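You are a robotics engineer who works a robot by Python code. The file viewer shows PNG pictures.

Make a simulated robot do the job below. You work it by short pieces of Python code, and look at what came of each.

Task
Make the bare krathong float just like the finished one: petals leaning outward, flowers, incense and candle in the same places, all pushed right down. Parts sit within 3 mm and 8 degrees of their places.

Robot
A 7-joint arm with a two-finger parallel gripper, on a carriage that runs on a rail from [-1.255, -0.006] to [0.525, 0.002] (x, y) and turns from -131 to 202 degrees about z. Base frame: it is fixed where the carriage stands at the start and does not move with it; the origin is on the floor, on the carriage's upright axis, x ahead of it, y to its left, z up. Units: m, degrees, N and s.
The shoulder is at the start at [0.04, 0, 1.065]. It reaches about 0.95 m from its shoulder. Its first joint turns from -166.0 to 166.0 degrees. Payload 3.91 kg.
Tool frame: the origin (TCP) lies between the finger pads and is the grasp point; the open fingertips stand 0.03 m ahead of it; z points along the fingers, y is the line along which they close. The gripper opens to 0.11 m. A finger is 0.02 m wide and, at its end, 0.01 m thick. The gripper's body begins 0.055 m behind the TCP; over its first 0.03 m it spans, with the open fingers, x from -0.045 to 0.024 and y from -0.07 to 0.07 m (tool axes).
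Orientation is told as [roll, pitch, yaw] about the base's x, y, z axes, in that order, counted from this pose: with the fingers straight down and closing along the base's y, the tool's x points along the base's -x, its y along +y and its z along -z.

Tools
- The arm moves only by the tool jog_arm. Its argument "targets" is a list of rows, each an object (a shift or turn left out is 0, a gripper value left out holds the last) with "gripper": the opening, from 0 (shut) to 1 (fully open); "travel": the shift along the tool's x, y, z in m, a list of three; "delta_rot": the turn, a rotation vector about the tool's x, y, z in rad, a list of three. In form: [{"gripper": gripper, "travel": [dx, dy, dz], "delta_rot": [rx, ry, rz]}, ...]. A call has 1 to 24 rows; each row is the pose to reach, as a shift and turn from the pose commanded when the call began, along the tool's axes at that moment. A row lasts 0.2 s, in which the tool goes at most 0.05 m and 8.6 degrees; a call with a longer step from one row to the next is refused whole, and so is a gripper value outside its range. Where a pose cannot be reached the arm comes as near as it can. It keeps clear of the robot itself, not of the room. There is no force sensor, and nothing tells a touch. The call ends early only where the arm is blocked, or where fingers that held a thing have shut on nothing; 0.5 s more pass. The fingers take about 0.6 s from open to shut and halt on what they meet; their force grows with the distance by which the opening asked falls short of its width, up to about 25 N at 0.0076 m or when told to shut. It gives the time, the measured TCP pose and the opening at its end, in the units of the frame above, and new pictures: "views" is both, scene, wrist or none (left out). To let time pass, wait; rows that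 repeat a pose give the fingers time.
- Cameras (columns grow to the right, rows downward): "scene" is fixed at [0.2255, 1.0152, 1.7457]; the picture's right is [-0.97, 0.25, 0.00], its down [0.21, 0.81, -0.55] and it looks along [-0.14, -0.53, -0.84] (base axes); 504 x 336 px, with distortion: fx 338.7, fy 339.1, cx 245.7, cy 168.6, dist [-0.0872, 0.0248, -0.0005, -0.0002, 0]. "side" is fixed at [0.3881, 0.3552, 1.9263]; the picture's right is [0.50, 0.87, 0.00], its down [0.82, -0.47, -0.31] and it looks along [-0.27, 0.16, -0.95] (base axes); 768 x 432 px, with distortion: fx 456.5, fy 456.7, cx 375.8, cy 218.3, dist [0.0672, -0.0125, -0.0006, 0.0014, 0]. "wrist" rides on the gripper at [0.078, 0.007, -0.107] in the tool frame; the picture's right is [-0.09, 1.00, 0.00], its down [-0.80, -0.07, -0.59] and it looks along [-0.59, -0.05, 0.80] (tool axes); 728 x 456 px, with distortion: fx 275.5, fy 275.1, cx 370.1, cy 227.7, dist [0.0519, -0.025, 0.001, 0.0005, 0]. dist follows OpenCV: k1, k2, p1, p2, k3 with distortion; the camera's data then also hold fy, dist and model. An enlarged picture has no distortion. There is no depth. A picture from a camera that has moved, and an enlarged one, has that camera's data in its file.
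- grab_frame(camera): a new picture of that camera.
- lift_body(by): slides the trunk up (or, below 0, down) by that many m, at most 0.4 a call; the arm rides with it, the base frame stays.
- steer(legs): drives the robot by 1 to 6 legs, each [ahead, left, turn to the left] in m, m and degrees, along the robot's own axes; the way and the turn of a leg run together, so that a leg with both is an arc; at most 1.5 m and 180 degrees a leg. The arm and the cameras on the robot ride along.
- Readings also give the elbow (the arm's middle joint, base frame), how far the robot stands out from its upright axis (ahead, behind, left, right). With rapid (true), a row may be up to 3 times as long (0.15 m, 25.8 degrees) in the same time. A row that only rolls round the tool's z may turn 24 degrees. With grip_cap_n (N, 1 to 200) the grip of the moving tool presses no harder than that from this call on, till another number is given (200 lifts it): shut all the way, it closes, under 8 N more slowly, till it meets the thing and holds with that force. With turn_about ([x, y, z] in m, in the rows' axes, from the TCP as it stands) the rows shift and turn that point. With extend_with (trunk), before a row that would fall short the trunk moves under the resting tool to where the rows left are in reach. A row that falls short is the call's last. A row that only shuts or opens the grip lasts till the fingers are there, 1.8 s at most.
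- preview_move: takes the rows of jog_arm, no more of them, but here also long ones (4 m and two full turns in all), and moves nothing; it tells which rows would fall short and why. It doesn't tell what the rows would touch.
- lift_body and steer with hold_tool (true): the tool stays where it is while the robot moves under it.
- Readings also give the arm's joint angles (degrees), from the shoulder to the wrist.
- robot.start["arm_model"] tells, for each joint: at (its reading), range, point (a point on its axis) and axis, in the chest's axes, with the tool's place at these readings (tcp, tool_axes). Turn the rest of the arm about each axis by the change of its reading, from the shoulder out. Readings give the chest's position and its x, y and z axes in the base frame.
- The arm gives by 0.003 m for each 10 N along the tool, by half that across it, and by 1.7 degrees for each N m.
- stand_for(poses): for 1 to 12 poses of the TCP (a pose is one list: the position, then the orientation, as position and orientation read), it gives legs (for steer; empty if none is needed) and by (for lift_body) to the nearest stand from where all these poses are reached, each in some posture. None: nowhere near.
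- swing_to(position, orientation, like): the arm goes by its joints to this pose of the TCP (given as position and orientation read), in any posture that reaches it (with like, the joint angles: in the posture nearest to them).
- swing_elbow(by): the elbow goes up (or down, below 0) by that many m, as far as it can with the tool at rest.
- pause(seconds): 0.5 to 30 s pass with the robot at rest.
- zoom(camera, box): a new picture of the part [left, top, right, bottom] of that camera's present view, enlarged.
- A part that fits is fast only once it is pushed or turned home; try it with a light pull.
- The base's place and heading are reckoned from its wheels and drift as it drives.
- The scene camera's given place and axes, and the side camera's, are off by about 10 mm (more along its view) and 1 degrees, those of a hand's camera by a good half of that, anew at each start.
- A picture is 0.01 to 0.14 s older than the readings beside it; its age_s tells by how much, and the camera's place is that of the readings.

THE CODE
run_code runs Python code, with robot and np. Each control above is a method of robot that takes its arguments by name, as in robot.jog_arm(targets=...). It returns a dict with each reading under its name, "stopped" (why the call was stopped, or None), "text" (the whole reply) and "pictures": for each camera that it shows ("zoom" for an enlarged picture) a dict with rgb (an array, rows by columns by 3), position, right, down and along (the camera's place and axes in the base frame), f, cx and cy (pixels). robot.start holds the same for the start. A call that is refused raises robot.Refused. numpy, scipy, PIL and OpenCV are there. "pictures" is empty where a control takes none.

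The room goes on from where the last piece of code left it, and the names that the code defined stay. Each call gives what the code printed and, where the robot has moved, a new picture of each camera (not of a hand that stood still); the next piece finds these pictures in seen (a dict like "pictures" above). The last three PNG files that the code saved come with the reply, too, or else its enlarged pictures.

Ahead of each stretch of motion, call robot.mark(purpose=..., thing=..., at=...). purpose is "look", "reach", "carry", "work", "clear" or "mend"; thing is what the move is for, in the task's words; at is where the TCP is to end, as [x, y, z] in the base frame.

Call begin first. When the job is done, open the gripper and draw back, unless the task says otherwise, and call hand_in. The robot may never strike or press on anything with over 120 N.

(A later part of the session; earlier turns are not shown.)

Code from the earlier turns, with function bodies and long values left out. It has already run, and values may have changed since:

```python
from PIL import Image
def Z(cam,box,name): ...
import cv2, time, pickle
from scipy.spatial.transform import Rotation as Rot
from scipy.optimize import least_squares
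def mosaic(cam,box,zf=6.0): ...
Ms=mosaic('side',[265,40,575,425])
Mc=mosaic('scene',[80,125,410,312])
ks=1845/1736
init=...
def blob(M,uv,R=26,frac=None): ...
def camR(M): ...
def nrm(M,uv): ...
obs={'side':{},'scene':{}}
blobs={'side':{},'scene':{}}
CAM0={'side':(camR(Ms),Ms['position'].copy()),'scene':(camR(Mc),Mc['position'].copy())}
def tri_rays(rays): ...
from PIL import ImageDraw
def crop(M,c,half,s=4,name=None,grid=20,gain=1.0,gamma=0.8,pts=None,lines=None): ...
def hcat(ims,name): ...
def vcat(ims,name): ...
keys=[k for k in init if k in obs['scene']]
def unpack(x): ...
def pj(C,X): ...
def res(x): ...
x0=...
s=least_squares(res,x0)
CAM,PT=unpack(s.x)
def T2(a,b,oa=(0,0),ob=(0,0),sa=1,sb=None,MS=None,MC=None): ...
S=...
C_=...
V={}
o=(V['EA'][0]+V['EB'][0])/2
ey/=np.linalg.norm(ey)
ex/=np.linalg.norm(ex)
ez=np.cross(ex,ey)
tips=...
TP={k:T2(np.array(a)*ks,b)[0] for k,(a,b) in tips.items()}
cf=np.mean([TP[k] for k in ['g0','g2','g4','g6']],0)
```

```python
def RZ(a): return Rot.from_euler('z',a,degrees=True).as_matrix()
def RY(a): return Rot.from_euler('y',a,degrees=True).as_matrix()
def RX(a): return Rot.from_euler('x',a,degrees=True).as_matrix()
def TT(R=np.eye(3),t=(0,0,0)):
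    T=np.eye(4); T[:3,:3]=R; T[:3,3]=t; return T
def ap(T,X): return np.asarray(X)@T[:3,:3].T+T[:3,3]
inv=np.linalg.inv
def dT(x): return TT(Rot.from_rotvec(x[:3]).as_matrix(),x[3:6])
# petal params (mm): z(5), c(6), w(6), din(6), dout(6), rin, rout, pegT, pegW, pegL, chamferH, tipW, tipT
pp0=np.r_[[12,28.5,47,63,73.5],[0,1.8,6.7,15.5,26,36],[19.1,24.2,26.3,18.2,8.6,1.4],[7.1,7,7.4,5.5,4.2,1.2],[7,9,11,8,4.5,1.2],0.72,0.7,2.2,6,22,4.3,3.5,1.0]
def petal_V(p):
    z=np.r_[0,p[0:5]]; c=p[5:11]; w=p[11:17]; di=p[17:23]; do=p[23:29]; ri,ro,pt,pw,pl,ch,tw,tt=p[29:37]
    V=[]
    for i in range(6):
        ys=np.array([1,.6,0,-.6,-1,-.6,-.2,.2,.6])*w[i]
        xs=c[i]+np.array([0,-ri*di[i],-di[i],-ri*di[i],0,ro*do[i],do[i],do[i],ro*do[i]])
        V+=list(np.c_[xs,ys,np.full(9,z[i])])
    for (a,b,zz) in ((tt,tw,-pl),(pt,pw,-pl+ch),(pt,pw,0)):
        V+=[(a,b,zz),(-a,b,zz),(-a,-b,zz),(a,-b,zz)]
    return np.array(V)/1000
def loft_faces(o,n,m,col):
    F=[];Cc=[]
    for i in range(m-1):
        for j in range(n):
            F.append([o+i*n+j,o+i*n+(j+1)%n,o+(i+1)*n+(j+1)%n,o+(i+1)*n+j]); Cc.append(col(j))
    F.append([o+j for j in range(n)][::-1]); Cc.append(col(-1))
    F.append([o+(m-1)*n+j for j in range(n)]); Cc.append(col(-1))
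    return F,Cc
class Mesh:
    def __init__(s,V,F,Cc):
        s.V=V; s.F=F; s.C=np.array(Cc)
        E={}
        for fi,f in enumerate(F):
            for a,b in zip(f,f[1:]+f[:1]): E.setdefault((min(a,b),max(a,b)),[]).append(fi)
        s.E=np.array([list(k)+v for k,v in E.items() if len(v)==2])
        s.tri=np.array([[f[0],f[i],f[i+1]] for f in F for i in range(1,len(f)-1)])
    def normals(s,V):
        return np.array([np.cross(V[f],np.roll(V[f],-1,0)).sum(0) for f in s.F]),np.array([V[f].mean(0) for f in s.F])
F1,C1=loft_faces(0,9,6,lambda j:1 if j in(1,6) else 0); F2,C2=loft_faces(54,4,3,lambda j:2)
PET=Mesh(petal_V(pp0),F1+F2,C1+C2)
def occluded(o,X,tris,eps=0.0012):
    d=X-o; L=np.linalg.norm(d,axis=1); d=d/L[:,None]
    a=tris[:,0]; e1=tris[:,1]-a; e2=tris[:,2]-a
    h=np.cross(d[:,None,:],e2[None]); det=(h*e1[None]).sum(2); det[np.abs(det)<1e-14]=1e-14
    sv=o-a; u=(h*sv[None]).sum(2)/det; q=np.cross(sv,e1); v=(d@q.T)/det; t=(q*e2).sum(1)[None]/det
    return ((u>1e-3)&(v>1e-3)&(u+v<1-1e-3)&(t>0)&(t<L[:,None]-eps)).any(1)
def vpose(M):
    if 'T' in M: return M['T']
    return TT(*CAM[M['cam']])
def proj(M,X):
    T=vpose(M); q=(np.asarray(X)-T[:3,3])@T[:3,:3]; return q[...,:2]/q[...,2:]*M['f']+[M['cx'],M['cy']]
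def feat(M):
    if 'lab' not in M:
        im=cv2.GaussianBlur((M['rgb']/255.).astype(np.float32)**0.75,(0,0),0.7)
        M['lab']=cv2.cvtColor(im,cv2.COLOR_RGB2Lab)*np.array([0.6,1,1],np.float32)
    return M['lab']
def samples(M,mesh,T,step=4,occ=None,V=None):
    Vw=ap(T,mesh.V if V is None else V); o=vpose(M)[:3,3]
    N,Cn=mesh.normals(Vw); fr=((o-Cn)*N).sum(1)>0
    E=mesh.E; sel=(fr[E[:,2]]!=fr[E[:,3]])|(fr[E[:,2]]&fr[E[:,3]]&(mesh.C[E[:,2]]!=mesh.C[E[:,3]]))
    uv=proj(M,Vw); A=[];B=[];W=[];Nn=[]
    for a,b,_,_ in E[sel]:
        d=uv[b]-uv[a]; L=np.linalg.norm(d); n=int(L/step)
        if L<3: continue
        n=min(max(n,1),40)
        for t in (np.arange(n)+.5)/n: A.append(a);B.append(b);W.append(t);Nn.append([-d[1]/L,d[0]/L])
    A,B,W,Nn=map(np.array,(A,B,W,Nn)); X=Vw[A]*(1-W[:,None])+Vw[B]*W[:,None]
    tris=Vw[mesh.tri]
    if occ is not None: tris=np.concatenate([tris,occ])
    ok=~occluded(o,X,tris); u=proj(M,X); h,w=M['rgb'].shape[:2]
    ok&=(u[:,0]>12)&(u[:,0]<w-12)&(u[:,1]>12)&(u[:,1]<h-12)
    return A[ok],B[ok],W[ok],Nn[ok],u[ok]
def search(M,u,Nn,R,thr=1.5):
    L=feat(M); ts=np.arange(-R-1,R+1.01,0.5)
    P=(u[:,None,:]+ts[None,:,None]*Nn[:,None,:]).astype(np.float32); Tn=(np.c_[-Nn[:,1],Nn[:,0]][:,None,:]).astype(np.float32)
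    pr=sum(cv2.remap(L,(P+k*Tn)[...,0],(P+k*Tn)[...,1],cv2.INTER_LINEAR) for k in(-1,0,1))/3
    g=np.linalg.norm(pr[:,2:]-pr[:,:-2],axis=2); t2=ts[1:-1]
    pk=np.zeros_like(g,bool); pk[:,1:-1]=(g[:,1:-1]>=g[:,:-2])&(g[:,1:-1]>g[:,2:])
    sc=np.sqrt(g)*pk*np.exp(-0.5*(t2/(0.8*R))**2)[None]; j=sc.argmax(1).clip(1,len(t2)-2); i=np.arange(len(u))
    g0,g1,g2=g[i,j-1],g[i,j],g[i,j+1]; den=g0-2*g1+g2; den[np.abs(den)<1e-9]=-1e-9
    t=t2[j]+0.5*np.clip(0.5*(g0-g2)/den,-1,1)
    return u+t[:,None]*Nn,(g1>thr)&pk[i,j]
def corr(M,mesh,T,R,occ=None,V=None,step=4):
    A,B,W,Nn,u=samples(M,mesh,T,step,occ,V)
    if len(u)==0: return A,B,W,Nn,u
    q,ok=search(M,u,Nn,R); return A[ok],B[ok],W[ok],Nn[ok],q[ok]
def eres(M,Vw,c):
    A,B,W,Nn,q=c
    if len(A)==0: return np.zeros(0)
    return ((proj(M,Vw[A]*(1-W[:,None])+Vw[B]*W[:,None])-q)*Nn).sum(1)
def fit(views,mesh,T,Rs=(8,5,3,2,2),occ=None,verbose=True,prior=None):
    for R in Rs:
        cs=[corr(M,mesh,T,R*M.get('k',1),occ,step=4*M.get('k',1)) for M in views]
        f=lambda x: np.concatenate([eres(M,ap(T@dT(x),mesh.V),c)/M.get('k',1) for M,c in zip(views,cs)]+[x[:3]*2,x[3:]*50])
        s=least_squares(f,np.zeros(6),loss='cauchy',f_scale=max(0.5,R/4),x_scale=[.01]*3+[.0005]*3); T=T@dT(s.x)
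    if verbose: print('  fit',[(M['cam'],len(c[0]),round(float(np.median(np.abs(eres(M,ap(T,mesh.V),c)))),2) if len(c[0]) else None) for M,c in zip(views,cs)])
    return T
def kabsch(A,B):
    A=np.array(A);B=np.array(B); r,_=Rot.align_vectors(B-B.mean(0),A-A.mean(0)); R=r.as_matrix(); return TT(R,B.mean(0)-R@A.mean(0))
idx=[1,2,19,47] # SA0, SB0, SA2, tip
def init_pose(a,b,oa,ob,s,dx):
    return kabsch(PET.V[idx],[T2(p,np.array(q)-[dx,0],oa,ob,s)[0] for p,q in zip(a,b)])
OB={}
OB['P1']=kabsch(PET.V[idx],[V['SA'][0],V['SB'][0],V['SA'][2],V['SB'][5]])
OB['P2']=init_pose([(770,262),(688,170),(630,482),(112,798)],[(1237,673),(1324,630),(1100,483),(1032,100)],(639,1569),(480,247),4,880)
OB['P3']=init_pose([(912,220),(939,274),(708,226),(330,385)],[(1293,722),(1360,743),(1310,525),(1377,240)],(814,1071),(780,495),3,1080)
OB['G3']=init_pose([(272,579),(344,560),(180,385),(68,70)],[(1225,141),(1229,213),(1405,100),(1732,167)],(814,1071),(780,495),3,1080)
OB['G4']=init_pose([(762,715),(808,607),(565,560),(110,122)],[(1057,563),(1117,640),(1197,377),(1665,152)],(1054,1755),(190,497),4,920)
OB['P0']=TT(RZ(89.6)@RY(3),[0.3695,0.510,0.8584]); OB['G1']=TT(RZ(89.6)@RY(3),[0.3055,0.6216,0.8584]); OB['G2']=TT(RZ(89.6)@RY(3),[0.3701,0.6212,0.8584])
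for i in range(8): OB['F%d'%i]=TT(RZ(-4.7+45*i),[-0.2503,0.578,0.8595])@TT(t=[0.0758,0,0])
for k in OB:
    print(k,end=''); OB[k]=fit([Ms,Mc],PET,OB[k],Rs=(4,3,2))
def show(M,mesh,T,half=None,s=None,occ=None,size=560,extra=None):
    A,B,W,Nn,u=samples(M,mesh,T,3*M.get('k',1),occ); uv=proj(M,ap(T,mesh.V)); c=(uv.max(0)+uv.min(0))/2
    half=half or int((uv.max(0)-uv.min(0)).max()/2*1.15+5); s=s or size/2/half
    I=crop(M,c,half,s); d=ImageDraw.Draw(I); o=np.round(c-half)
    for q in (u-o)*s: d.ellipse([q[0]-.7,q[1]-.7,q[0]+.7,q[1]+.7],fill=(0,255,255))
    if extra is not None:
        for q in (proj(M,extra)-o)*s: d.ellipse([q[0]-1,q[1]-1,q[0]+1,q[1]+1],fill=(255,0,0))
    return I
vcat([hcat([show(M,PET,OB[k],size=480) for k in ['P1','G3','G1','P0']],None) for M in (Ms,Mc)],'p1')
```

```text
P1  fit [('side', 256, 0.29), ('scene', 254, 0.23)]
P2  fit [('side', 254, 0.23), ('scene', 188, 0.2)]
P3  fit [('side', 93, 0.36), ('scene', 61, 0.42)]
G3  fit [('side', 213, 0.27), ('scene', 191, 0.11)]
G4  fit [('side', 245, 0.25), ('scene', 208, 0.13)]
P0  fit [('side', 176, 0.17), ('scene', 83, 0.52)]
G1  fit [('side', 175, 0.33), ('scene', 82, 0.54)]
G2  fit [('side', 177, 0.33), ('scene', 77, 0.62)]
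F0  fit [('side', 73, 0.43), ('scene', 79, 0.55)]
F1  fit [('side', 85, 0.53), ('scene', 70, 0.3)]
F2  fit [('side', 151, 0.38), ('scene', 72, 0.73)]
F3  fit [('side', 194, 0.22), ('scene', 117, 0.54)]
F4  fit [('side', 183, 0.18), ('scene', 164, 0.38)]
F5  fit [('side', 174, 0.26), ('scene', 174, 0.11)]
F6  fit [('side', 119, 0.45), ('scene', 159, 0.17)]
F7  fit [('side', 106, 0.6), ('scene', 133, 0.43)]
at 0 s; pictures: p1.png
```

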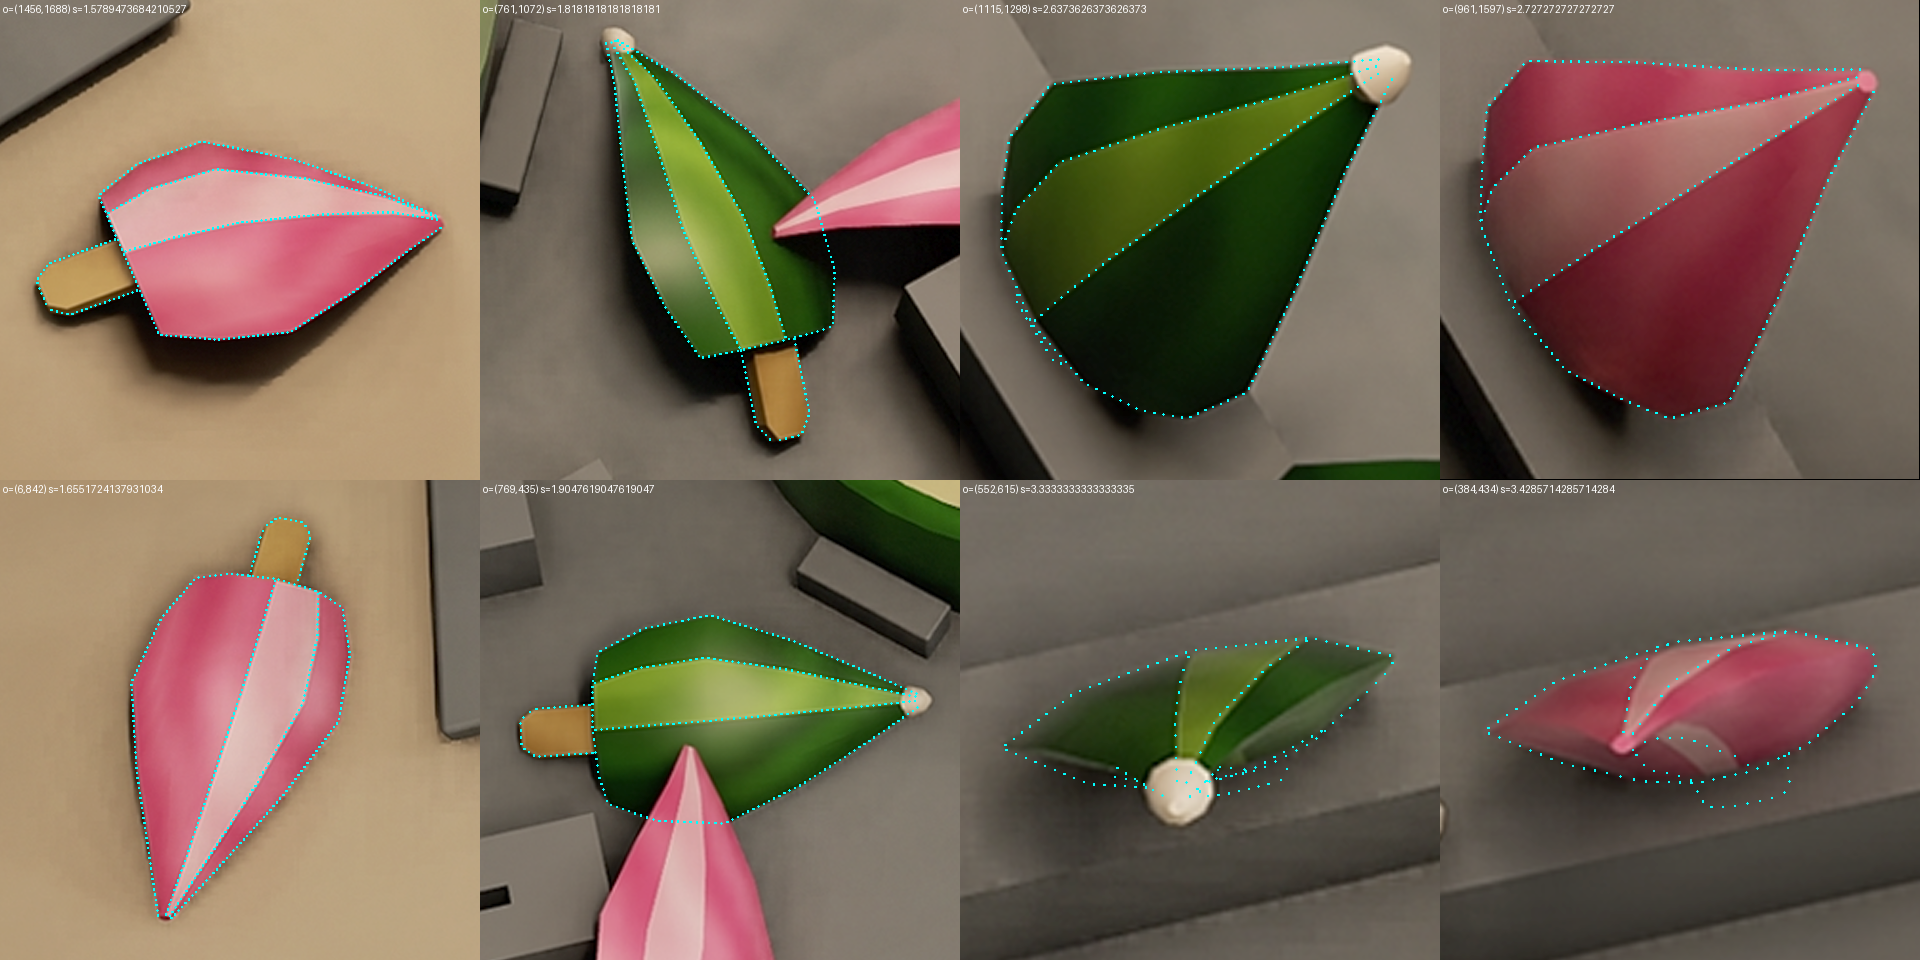

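```python
OB['P3']=init_pose([(939,274),(912,220),(650,312),(330,385)],[(1293,722),(1360,743),(1310,525),(1377,240)],(814,1071),(780,495),3,1080)
OB['P3']=fit([Ms,Mc],PET,OB['P3'],Rs=(5,3,2))
def petal_V(p):
    z=np.r_[0,p[0:5]]; c=p[5:11]; w=p[11:17]; di=p[17:23]; do=p[23:29]; ri,ro,pt,pw,pl,ch,tw,tt,y1,y2,y3=p[29:40]
    V=[]
    for i in range(6):
        ys=np.array([1,y1,0,-y1,-1,-y2,-y3,y3,y2])*w[i]
        xs=c[i]+np.array([0,-ri*di[i],-di[i],-ri*di[i],0,ro*do[i],do[i],do[i],ro*do[i]])
        V+=list(np.c_[xs,ys,np.full(9,z[i])])
    for (a,b,zz) in ((tt,tw,-pl),(pt,pw,-pl+ch),(pt,pw,0)):
        V+=[(a,b,zz),(-a,b,zz),(-a,-b,zz),(a,-b,zz)]
    return np.array(V)/1000
pp=np.r_[pp0,0.6,0.6,0.13]; pp[23:29]=[7,8,9,6.5,4,1.2]; ppr=pp.copy()
sig=np.r_[np.full(29,2.),0.1,0.1,np.full(6,1.),0.1,0.1,0.1]
def plane_occ(z): return np.array([[[-3,-3,z],[3,-3,z],[0,5,z]]],float)
loose=['P1','P2','P3','G3','G4','P0','G1','G2']
fp=np.array([-0.2503,0.578,0.8595,-4.7])
def Fpose(fp,i): return TT(RZ(fp[3]+45*i),fp[:3])@TT(t=[0.07578,0,0])
for it,R in enumerate((3,3,2,2,1.5)):
    PET.V=petal_V(pp); cs={}
    for k in OB:
        occ=[ap(OB[j],PET.V)[PET.tri] for j in OB if j!=k and np.linalg.norm(OB[j][:3,3]-OB[k][:3,3])<0.12]
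        if k[0]=='F': occ.append(plane_occ(fp[2]+0.0005))
        if k in('P0','G1','G2'): occ.append(plane_occ(0.859))
        occ=np.concatenate(occ) if occ else None
        cs[k]=[corr(M,PET,OB[k],R,occ) for M in (Ms,Mc)]
    def f(x):
        Vv=petal_V(pp+x[:40]); r=[(pp+x[:40]-ppr)/sig*0.5]
        for i,k in enumerate(loose):
            Vw=ap(OB[k]@dT(x[44+6*i:50+6*i]),Vv); r+=[eres(M,Vw,c) for M,c in zip((Ms,Mc),cs[k])]
        for i in range(8):
            Vw=ap(Fpose(fp+x[40:44],i),Vv); r+=[eres(M,Vw,c) for M,c in zip((Ms,Mc),cs['F%d'%i])]
        return np.concatenate(r)
    s=least_squares(f,np.zeros(44+48),loss='cauchy',f_scale=0.5,x_scale=np.r_[sig*0.2,[.0005]*3,.3,([.01]*3+[.0005]*3)*8],max_nfev=15)
    pp=pp+s.x[:40]; fp=fp+s.x[40:44]
    for i,k in enumerate(loose): OB[k]=OB[k]@dT(s.x[44+6*i:50+6*i])
    for i in range(8): OB['F%d'%i]=Fpose(fp,i)
    print(it,np.median(np.abs(s.fun)))
PET.V=petal_V(pp)
for n,a,b in (('z',0,5),('c',5,11),('w',11,17),('di',17,23),('do',23,29),('rest',29,40)): print(n,np.round(pp[a:b],2))
print(fp)
for k in loose:
    T=OB[k]; Vw=ap(T,PET.V); print(k,T[:3,3],'x',T[:3,0],'y',T[:3,1],'z',T[:3,2],'roll',np.degrees(np.arcsin(T[2,1])).round(1)); print('   edgeA z',Vw[0:54:9,2],'edgeB z',Vw[4:54:9,2],'min',Vw[:54,2].min().round(4),Vw[54:,2].min().round(4))
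vcat([hcat([show(M,PET,OB[k],size=480) for k in ['P3','F0','F1','P0']],None) for M in (Ms,Mc)],'p1')
# slot sizes
def backz(M,uv,z):
    T=vpose(M); n=nrm(M,uv); d=np.concatenate([n,np.ones(n.shape[:-1]+(1,))],-1)@T[:3,:3].T
    return T[:3,3]+d*((z-T[2,3])/d[...,2:])
for k in keys:
    X=backz(Ms,blobs['side'][k],PT[k][2])[:,:2]; w,v=np.linalg.eigh(np.cov(X.T)); print(k,np.sqrt(w*(16 if k[0] in 'ha' else 12))*1000,np.degrees(np.arctan2(v[1,0],v[0,0])).round(1)%180)
```

```text
fit [('side', 230, 0.39), ('scene', 203, 0.24)]
0 0.17069951508730044
1 0.1684634080924772
2 0.16590097180113988
3 0.16138857692553746
4 0.16089945478577405
z [12.16 28.59 46.75 63.06 73.23]
c [ 0.05  2.24  7.1  16.12 27.23 36.42]
w [19.11 24.32 26.31 18.29  8.16  1.57]
di [6.25 7.11 6.81 5.24 3.08 1.35]
do [5.94 6.42 6.54 5.24 2.45 0.88]
rest [ 0.79  0.84  1.89  6.08 21.97  4.13  3.48  1.78  0.6   0.57  0.12]
[-0.25    0.578   0.8595 -4.6656]
P1 [0.5213 0.6619 0.8298] x [ 0.5243  0.1721 -0.8339] y [-0.8364  0.288  -0.4664] z [0.1599 0.942  0.295 ] roll -27.8
   edgeA z [0.8208 0.8202 0.82   0.8216 0.8219 0.8203] edgeB z [0.8387 0.8428 0.8446 0.8387 0.8295 0.8217] min 0.82 0.8201
P2 [0.3045 0.4606 0.8474] x [ 0.1451 -0.6206 -0.7706] y [ 0.9569  0.2862 -0.0504] z [ 0.2518 -0.73    0.6353] roll -2.9
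   edgeA z [0.8464 0.8522 0.8588 0.8638 0.8661 0.8658] edgeB z [0.8484 0.8547 0.8615 0.8656 0.8669 0.866 ] min 0.8427 0.8319
P3 [0.2061 0.6676 0.8443] x [ 0.4078 -0.6124 -0.6772] y [ 0.752  -0.1954  0.6295] z [-0.5178 -0.766   0.3809] roll 39.0
   edgeA z [0.8563 0.8627 0.8669 0.8627 0.855  0.8485] edgeB z [0.8322 0.8321 0.8338 0.8397 0.8447 0.8465] min 0.8321 0.8324
G3 [0.2031 0.5763 0.8418] x [-0.3995 -0.3882 -0.8305] y [-0.1401 -0.8694  0.4738] z [-0.906   0.3056  0.293 ] roll 28.3
   edgeA z [0.8508 0.855  0.8568 0.8508 0.8415 0.8338] edgeB z [0.8327 0.832  0.8318 0.8335 0.8338 0.8323] min 0.8318 0.8321
G4 [0.4797 0.5503 0.84  ] x [-0.4452 -0.639  -0.6273] y [ 0.5043 -0.7578  0.414 ] z [-0.7399 -0.1321  0.6596] roll 24.5
   edgeA z [0.8478 0.8566 0.8653 0.8683 0.8679 0.8661] edgeB z [0.832  0.8365 0.8435 0.8531 0.8611 0.8648] min 0.832 0.8229
P0 [0.3694 0.5102 0.858 ] x [ 0.0077  0.9992 -0.0404] y [-1.      0.0077 -0.0018] z [-0.0015  0.0404  0.9992] roll -0.1
   edgeA z [0.858  0.87   0.8863 0.9041 0.9199 0.9297] edgeB z [0.8581 0.8701 0.8864 0.9041 0.92   0.9297] min 0.8578 0.836
G1 [0.3054 0.6221 0.8576] x [ 0.0053  0.9993 -0.0365] y [-1.      0.0053  0.    ] z [0.0002 0.0365 0.9993] roll 0.0
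   edgeA z [0.8576 0.8697 0.8859 0.9037 0.9196 0.9295] edgeB z [0.8576 0.8697 0.8859 0.9037 0.9196 0.9295] min 0.8574 0.8356
G2 [0.3701 0.6216 0.8577] x [ 0.0063  0.9994 -0.0343] y [-1.      0.0063 -0.0001] z [0.0001 0.0343 0.9994] roll -0.0
   edgeA z [0.8577 0.8698 0.8861 0.9039 0.9198 0.9297] edgeB z [0.8577 0.8698 0.8861 0.9039 0.9198 0.9297] min 0.8575 0.8357
hc [8.8461 8.8618] 154.4
ho [8.7919 8.8648] 158.2
hi [8.8388 8.8664] 155.0
hp [8.8631 8.8891] 29.80000000000001
s0 [ 4.7884 12.8794] 179.6
s1 [ 4.7656 12.8209] 44.599999999999994
s2 [ 4.7687 12.8507] 89.6
s3 [ 4.7716 12.8602] 134.6
s4 [ 4.7499 12.8718] 179.5
s5 [ 4.8322 12.9006] 44.80000000000001
s6 [ 4.7787 12.8698] 89.5
s7 [ 4.7995 12.88  ] 134.6
a0 [8.858  8.8956] 44.19999999999999
a2 [8.8684 8.8914] 158.8
b0 [ 4.7699 12.8472] 89.6
b1 [ 4.7841 12.8783] 89.5
c0 [ 4.7604 12.8331] 89.7
c3 [ 4.8176 12.8909] 89.7
at 0 s; pictures: p1.png
```

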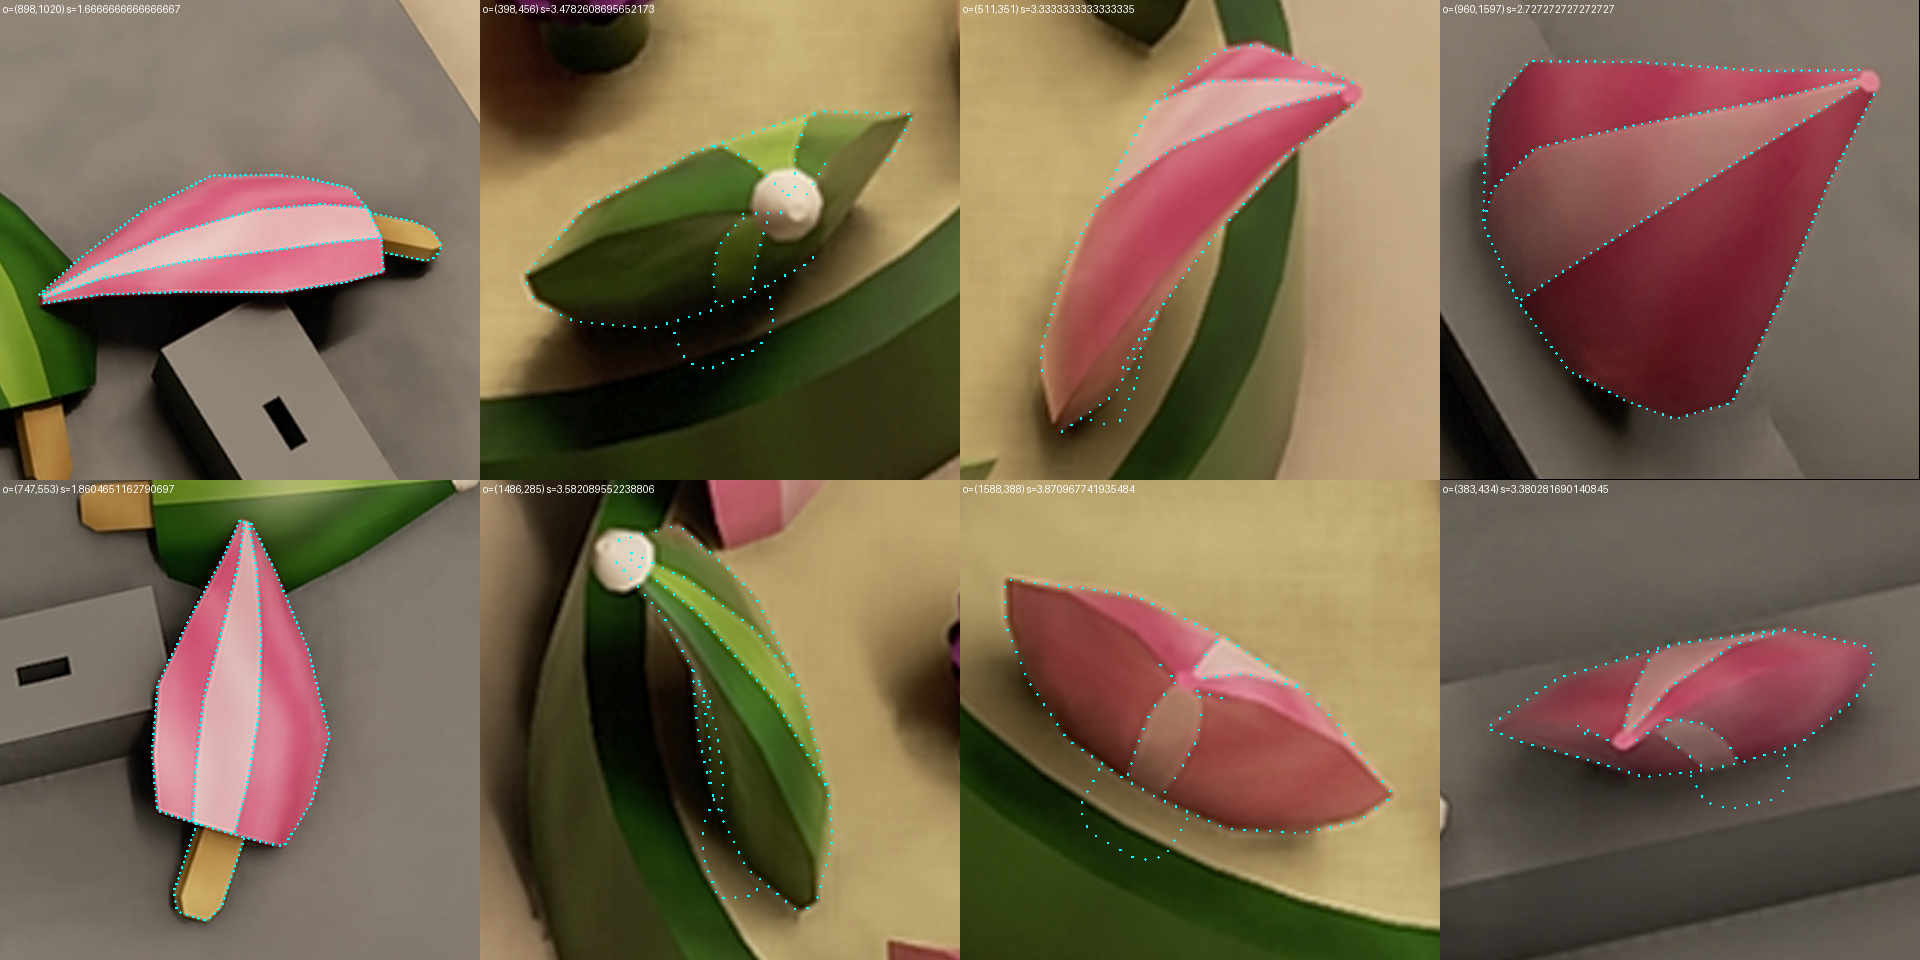

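```python
R0=np.diag([-1.,1,-1])
def pose_of(r): return TT(Rot.from_euler('xyz',r['orientation'],degrees=True).as_matrix()@R0,r['position'])
def rpy_of(T): return Rot.from_matrix(T[:3,:3]@R0.T).as_euler('xyz',degrees=True)
Tst=pose_of(robot.start)
Wf=mosaic('wrist',[120,135,680,320],zf=4.0)
HE0=inv(Tst)@TT(camR(Wf),Wf['position']); print(HE0)
print(Wf['rgb'].shape,Wf['cx'],Wf['cy'])
crop(Wf,(380,400),(290,270),2,'p1',gamma=0.6); crop(Wf,(1750,340),(380,300),2,'p2',gamma=0.5)
Gc0=mosaic('scene',[40,0,125,80]); crop(Gc0,(Gc0['rgb'].shape[1]/2,Gc0['rgb'].shape[0]/2),(280,270),2.5,'p3',gamma=0.6)
```

```text
[[-0.0904 -0.8019 -0.5906  0.0752]
 [ 0.9959 -0.073  -0.0533  0.0072]
 [-0.0003 -0.593   0.8052 -0.1064]
 [ 0.      0.      0.      1.    ]]
(736, 2206, 3) 988.3556242049792 369.6080502686459
at 0 s; pictures: p1.png, p2.png, p3.png
```

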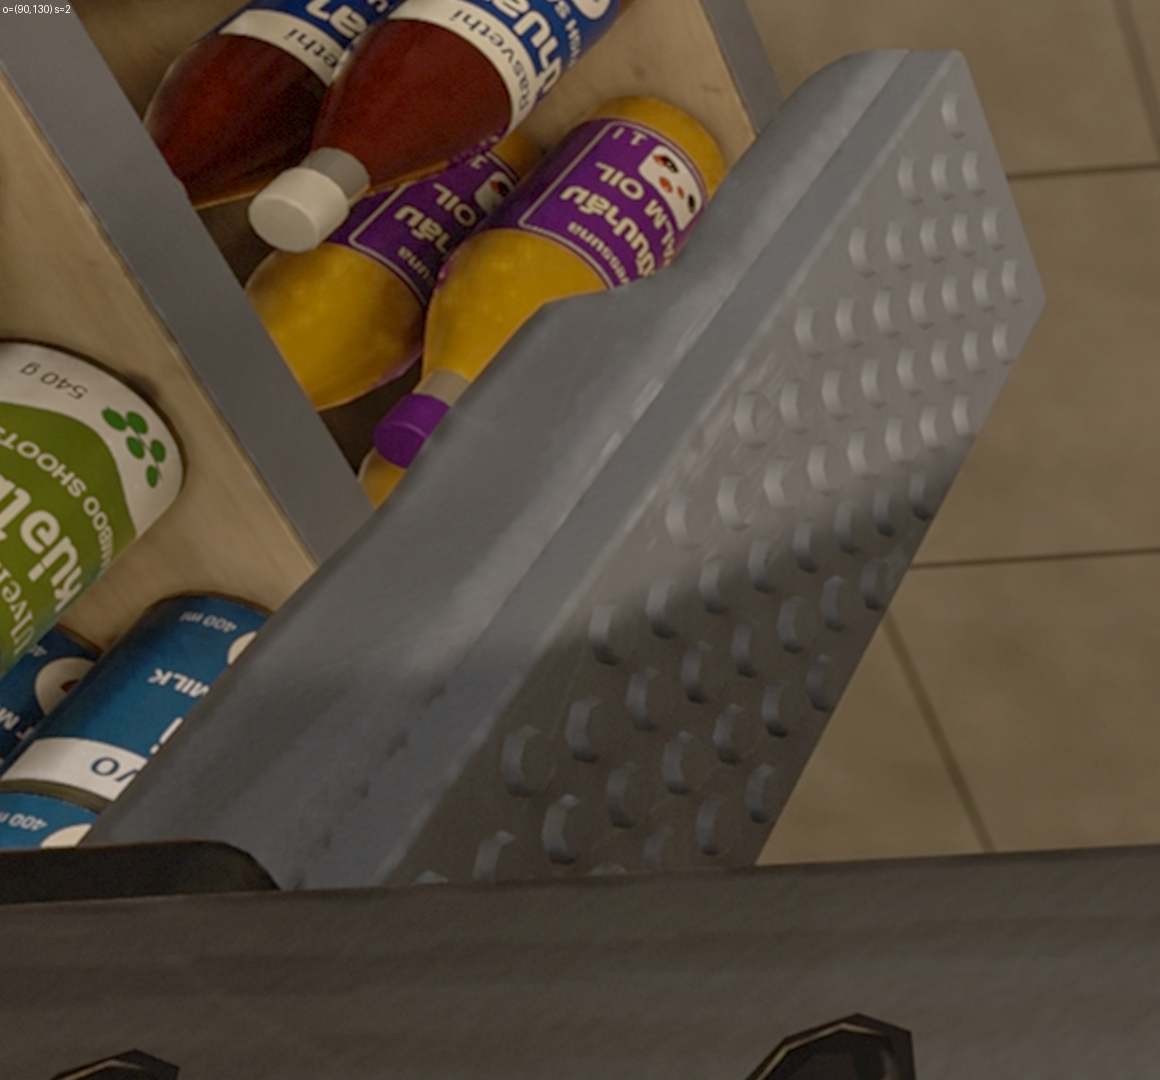

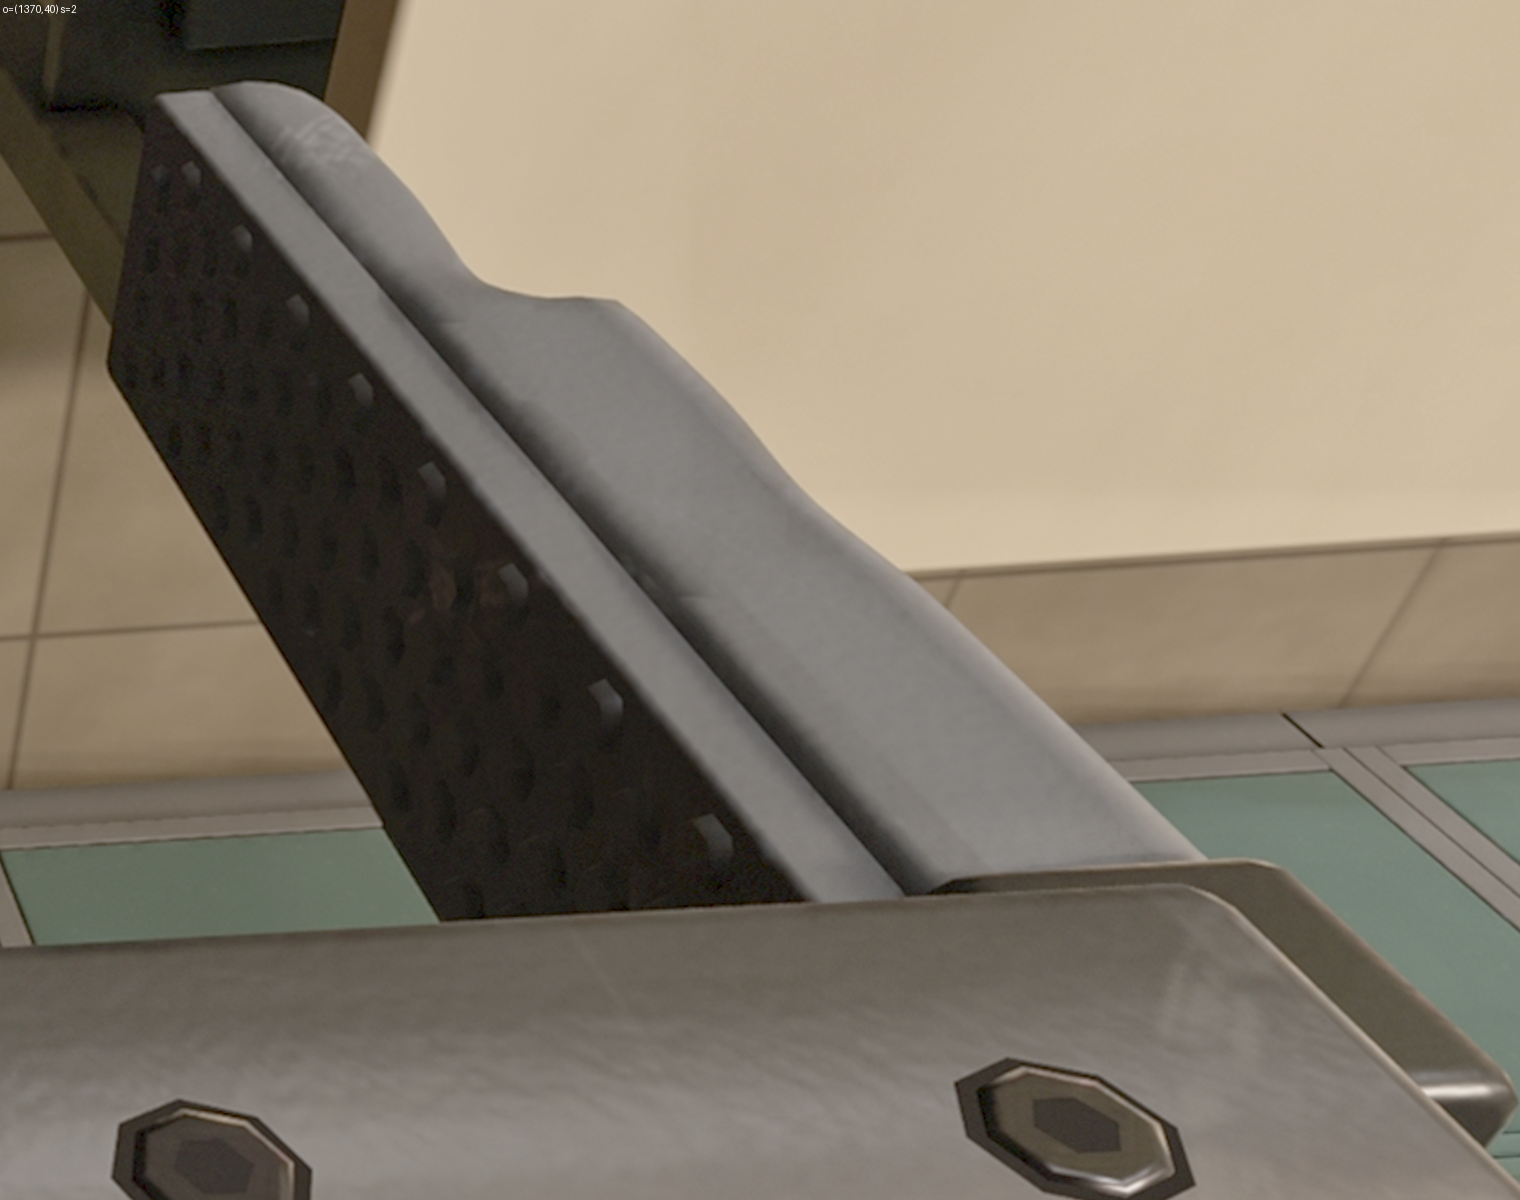

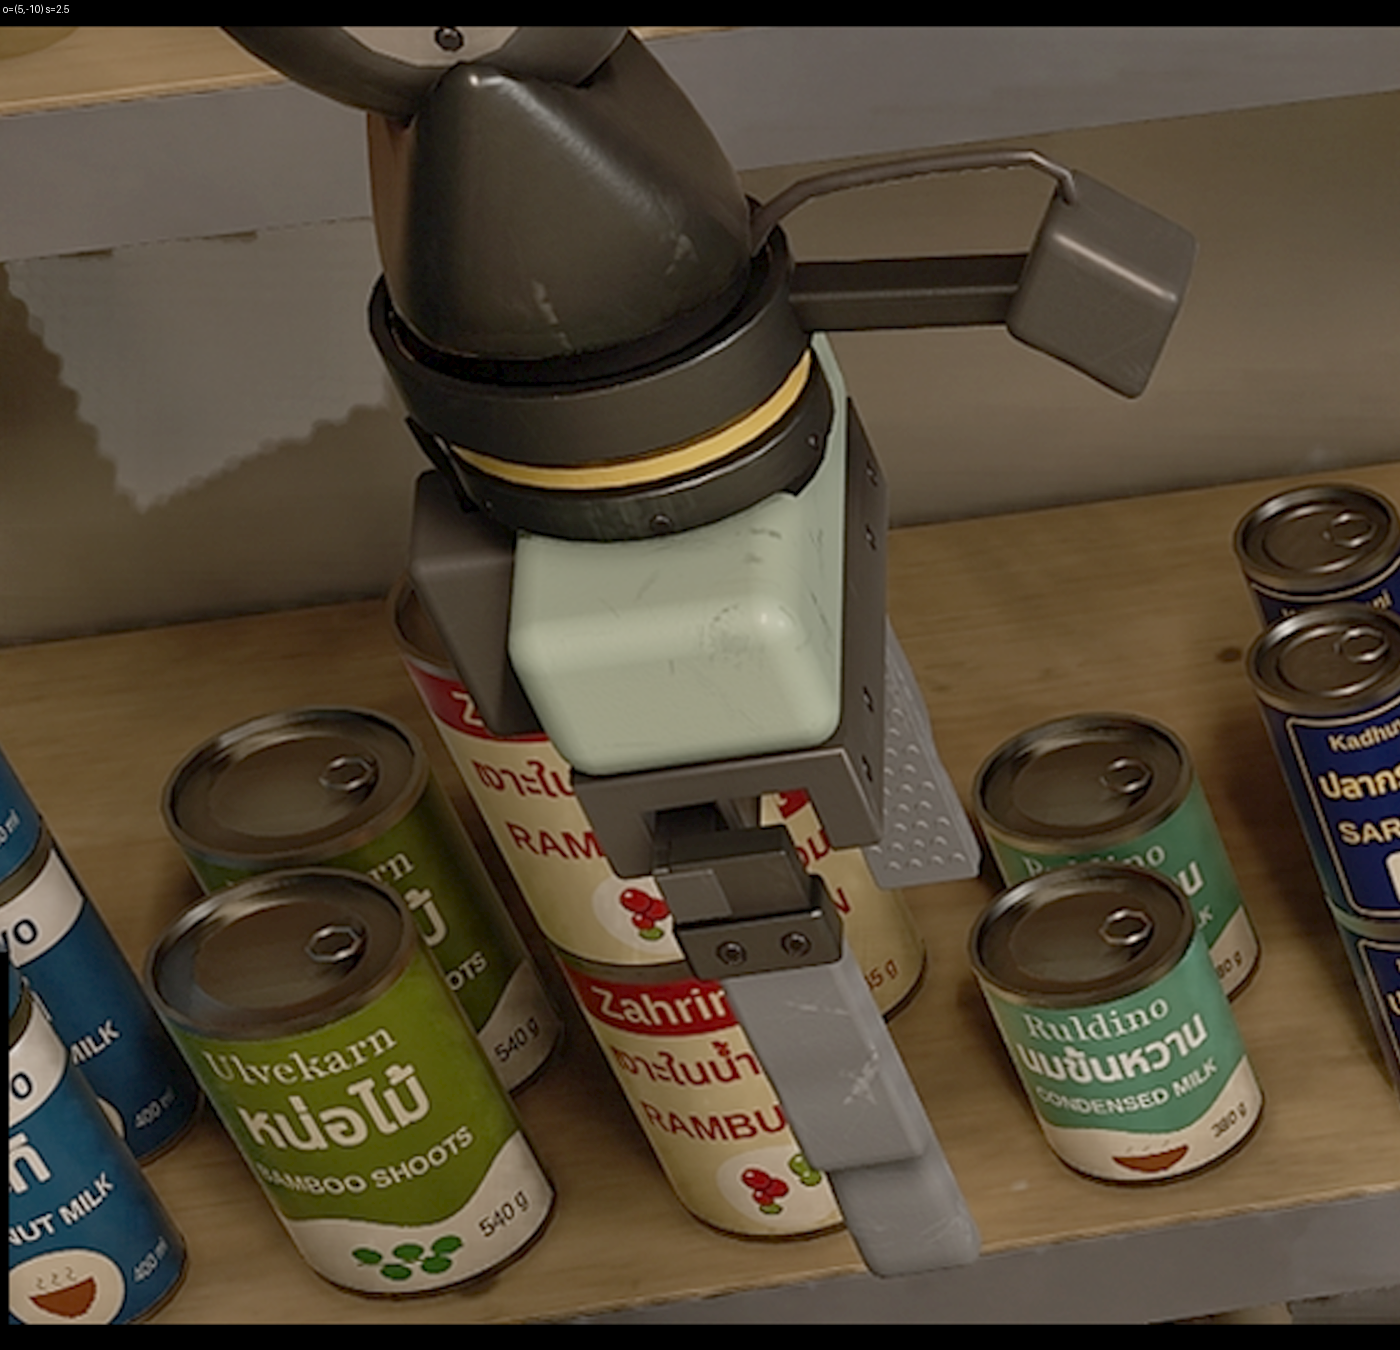

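```python
HEn=HE0.copy(); HEn[:3,3]=[0.078,0.007,-0.107]
def ray(M,uv,T=None):
    T=vpose(M) if T is None else T
    return T[:3,3],T[:3,:3]@np.r_[nrm(M,uv),1]
def hit(r,ax,val): return r[0]+r[1]*(val-r[0][ax])/r[1][ax]
Lp=lambda p:np.array(p)/2+[90,130]; Rp=lambda p:np.array(p)/2+[1370,40]
for HE in (HE0,HEn):
    print('corners',[np.round(hit(ray(Wf,q,HE),1,y)*1000,1) for q,y in ((Lp((960,52)),-.055),(Lp((1046,298)),-.055),(Lp((372,884)),-.055),(Lp((757,862)),-.055),(Rp((158,96)),.055),(Rp((106,365)),.055),(Rp((812,902)),.055),(Rp((440,920)),.055))])
    print('profile R',[np.round(hit(ray(Wf,Rp(q),HE),0,0.01)[1:]*1000,1) for q in ((158,96),(210,90),(280,85),(350,122),(480,280),(615,300),(800,490),(910,575),(1205,858),(812,902))])
    print('profile L',[np.round(hit(ray(Wf,Lp(q),HE),0,0.01)[1:]*1000,1) for q in ((960,52),(850,52),(790,95),(665,270),(548,303),(380,505),(270,615),(88,843),(372,884))])
    print('rail',[np.round(hit(ray(Wf,Rp(q),HE),0,0.024)[1:]*1000,1) for q in ((0,947),(1190,885),(1500,1170))])
# rack top corners
RK={'a':[(482,1413),(549,1375),(862,1938),(793,1981)],'b':[(712,1284),(779,1246),(1104,1793),(1035,1834)],'c':[(936,1158),(1002,1121),(1336,1650),(1269,1691)]}
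for k,v in RK.items(): print(k,backz(Ms,np.array(v)*ks,0.8584)[:,:2].tolist())
print('float R',np.linalg.norm(backz(Ms,np.array([(280,990),(727,985),(503,777),(500,1200)])*ks,0.8722)-PT['hc'],axis=1))
hcat([crop(Ms,np.array([525,1605])*ks,(65,100),4.5),crop(Ms,np.array([608,1800])*ks,(75,100),4.5),crop(Ms,np.array([380,330])*ks,(100,150),3)],'p1')
vcat([crop(Mc,(465,265),(225,105),4)],'p2')
```

```text
corners [array([ 15.4, -55. ,  30.8]), array([ -4.3, -55. ,  31.1]), array([ 15.7, -55. , -45.4]), array([ -4.6, -55. , -24.9]), array([22.2, 55. , 13.3]), array([ 4.2, 55. , 14.5]), array([ 20.6,  55. , -52.1]), array([  2.3,  55. , -33.6])]
profile R [array([66. , 40.9]), array([69.6, 41.1]), array([74.4, 41. ]), array([76.4, 34. ]), array([74.7, 11. ]), array([80.6,  7.4]), array([ 79.6, -12.9]), array([ 80.4, -20.6]), array([ 80. , -40.5]), array([ 64.3, -41.6])]
profile L [array([-60.6,  43.3]), array([-69.6,  45. ]), array([-71.7,  38.3]), array([-70.5,  13.6]), array([-76.7,  10.6]), array([-76.3, -10.3]), array([-77.2, -19.6]), array([-76.4, -35.8]), array([-61. , -39.6])]
rail [array([ 27.1, -55.2]), array([ 63.1, -55.8]), array([ 63.3, -67.1])]
corners [array([ 18.4, -55. ,  29.7]), array([ -1.2, -55. ,  30. ]), array([ 18.7, -55. , -46.2]), array([ -1.5, -55. , -25.7]), array([24.7, 55. , 13.3]), array([ 6.6, 55. , 14.5]), array([ 23.1,  55. , -52.4]), array([  4.8,  55. , -33.8])]
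profile R [array([68.3, 46.6]), array([72.1, 46.9]), array([77. , 46.7]), array([79.1, 39.5]), array([77.4, 15.5]), array([83.6, 11.7]), array([82.5, -9.5]), array([ 83.3, -17.5]), array([ 82.9, -38.3]), array([ 66.5, -39.3])]
profile L [array([-63.8,  49.1]), array([-73.1,  50.9]), array([-75.3,  43.9]), array([-74. ,  18.2]), array([-80.5,  15. ]), array([-80.1,  -6.8]), array([-81.1, -16.4]), array([-80.2, -33.3]), array([-64.1, -37.3])]
rail [array([ 28. , -52.9]), array([ 65.9, -53.6]), array([ 66.2, -65.5])]
a [[0.20956413889280892, 0.3839230390695758], [0.20960981029703232, 0.41590243300170754], [0.46359097331790655, 0.4138535301116785], [0.4636796053311272, 0.38233157069265367]]
b [[0.21025879738846284, 0.49458024275587775], [0.2103082772782009, 0.5275420532402089], [0.4651269902576516, 0.5255760095704777], [0.46457519429725413, 0.493427223281919]]
c [[0.21081862579685512, 0.6057056657925771], [0.211033972258595, 0.6390572500023077], [0.46535449785116123, 0.6369964935191335], [0.4651921744045527, 0.6045175869671582]]
float R [0.0968 0.097  0.0964 0.0969]
at 0 s; pictures: p1.png, p2.png
```

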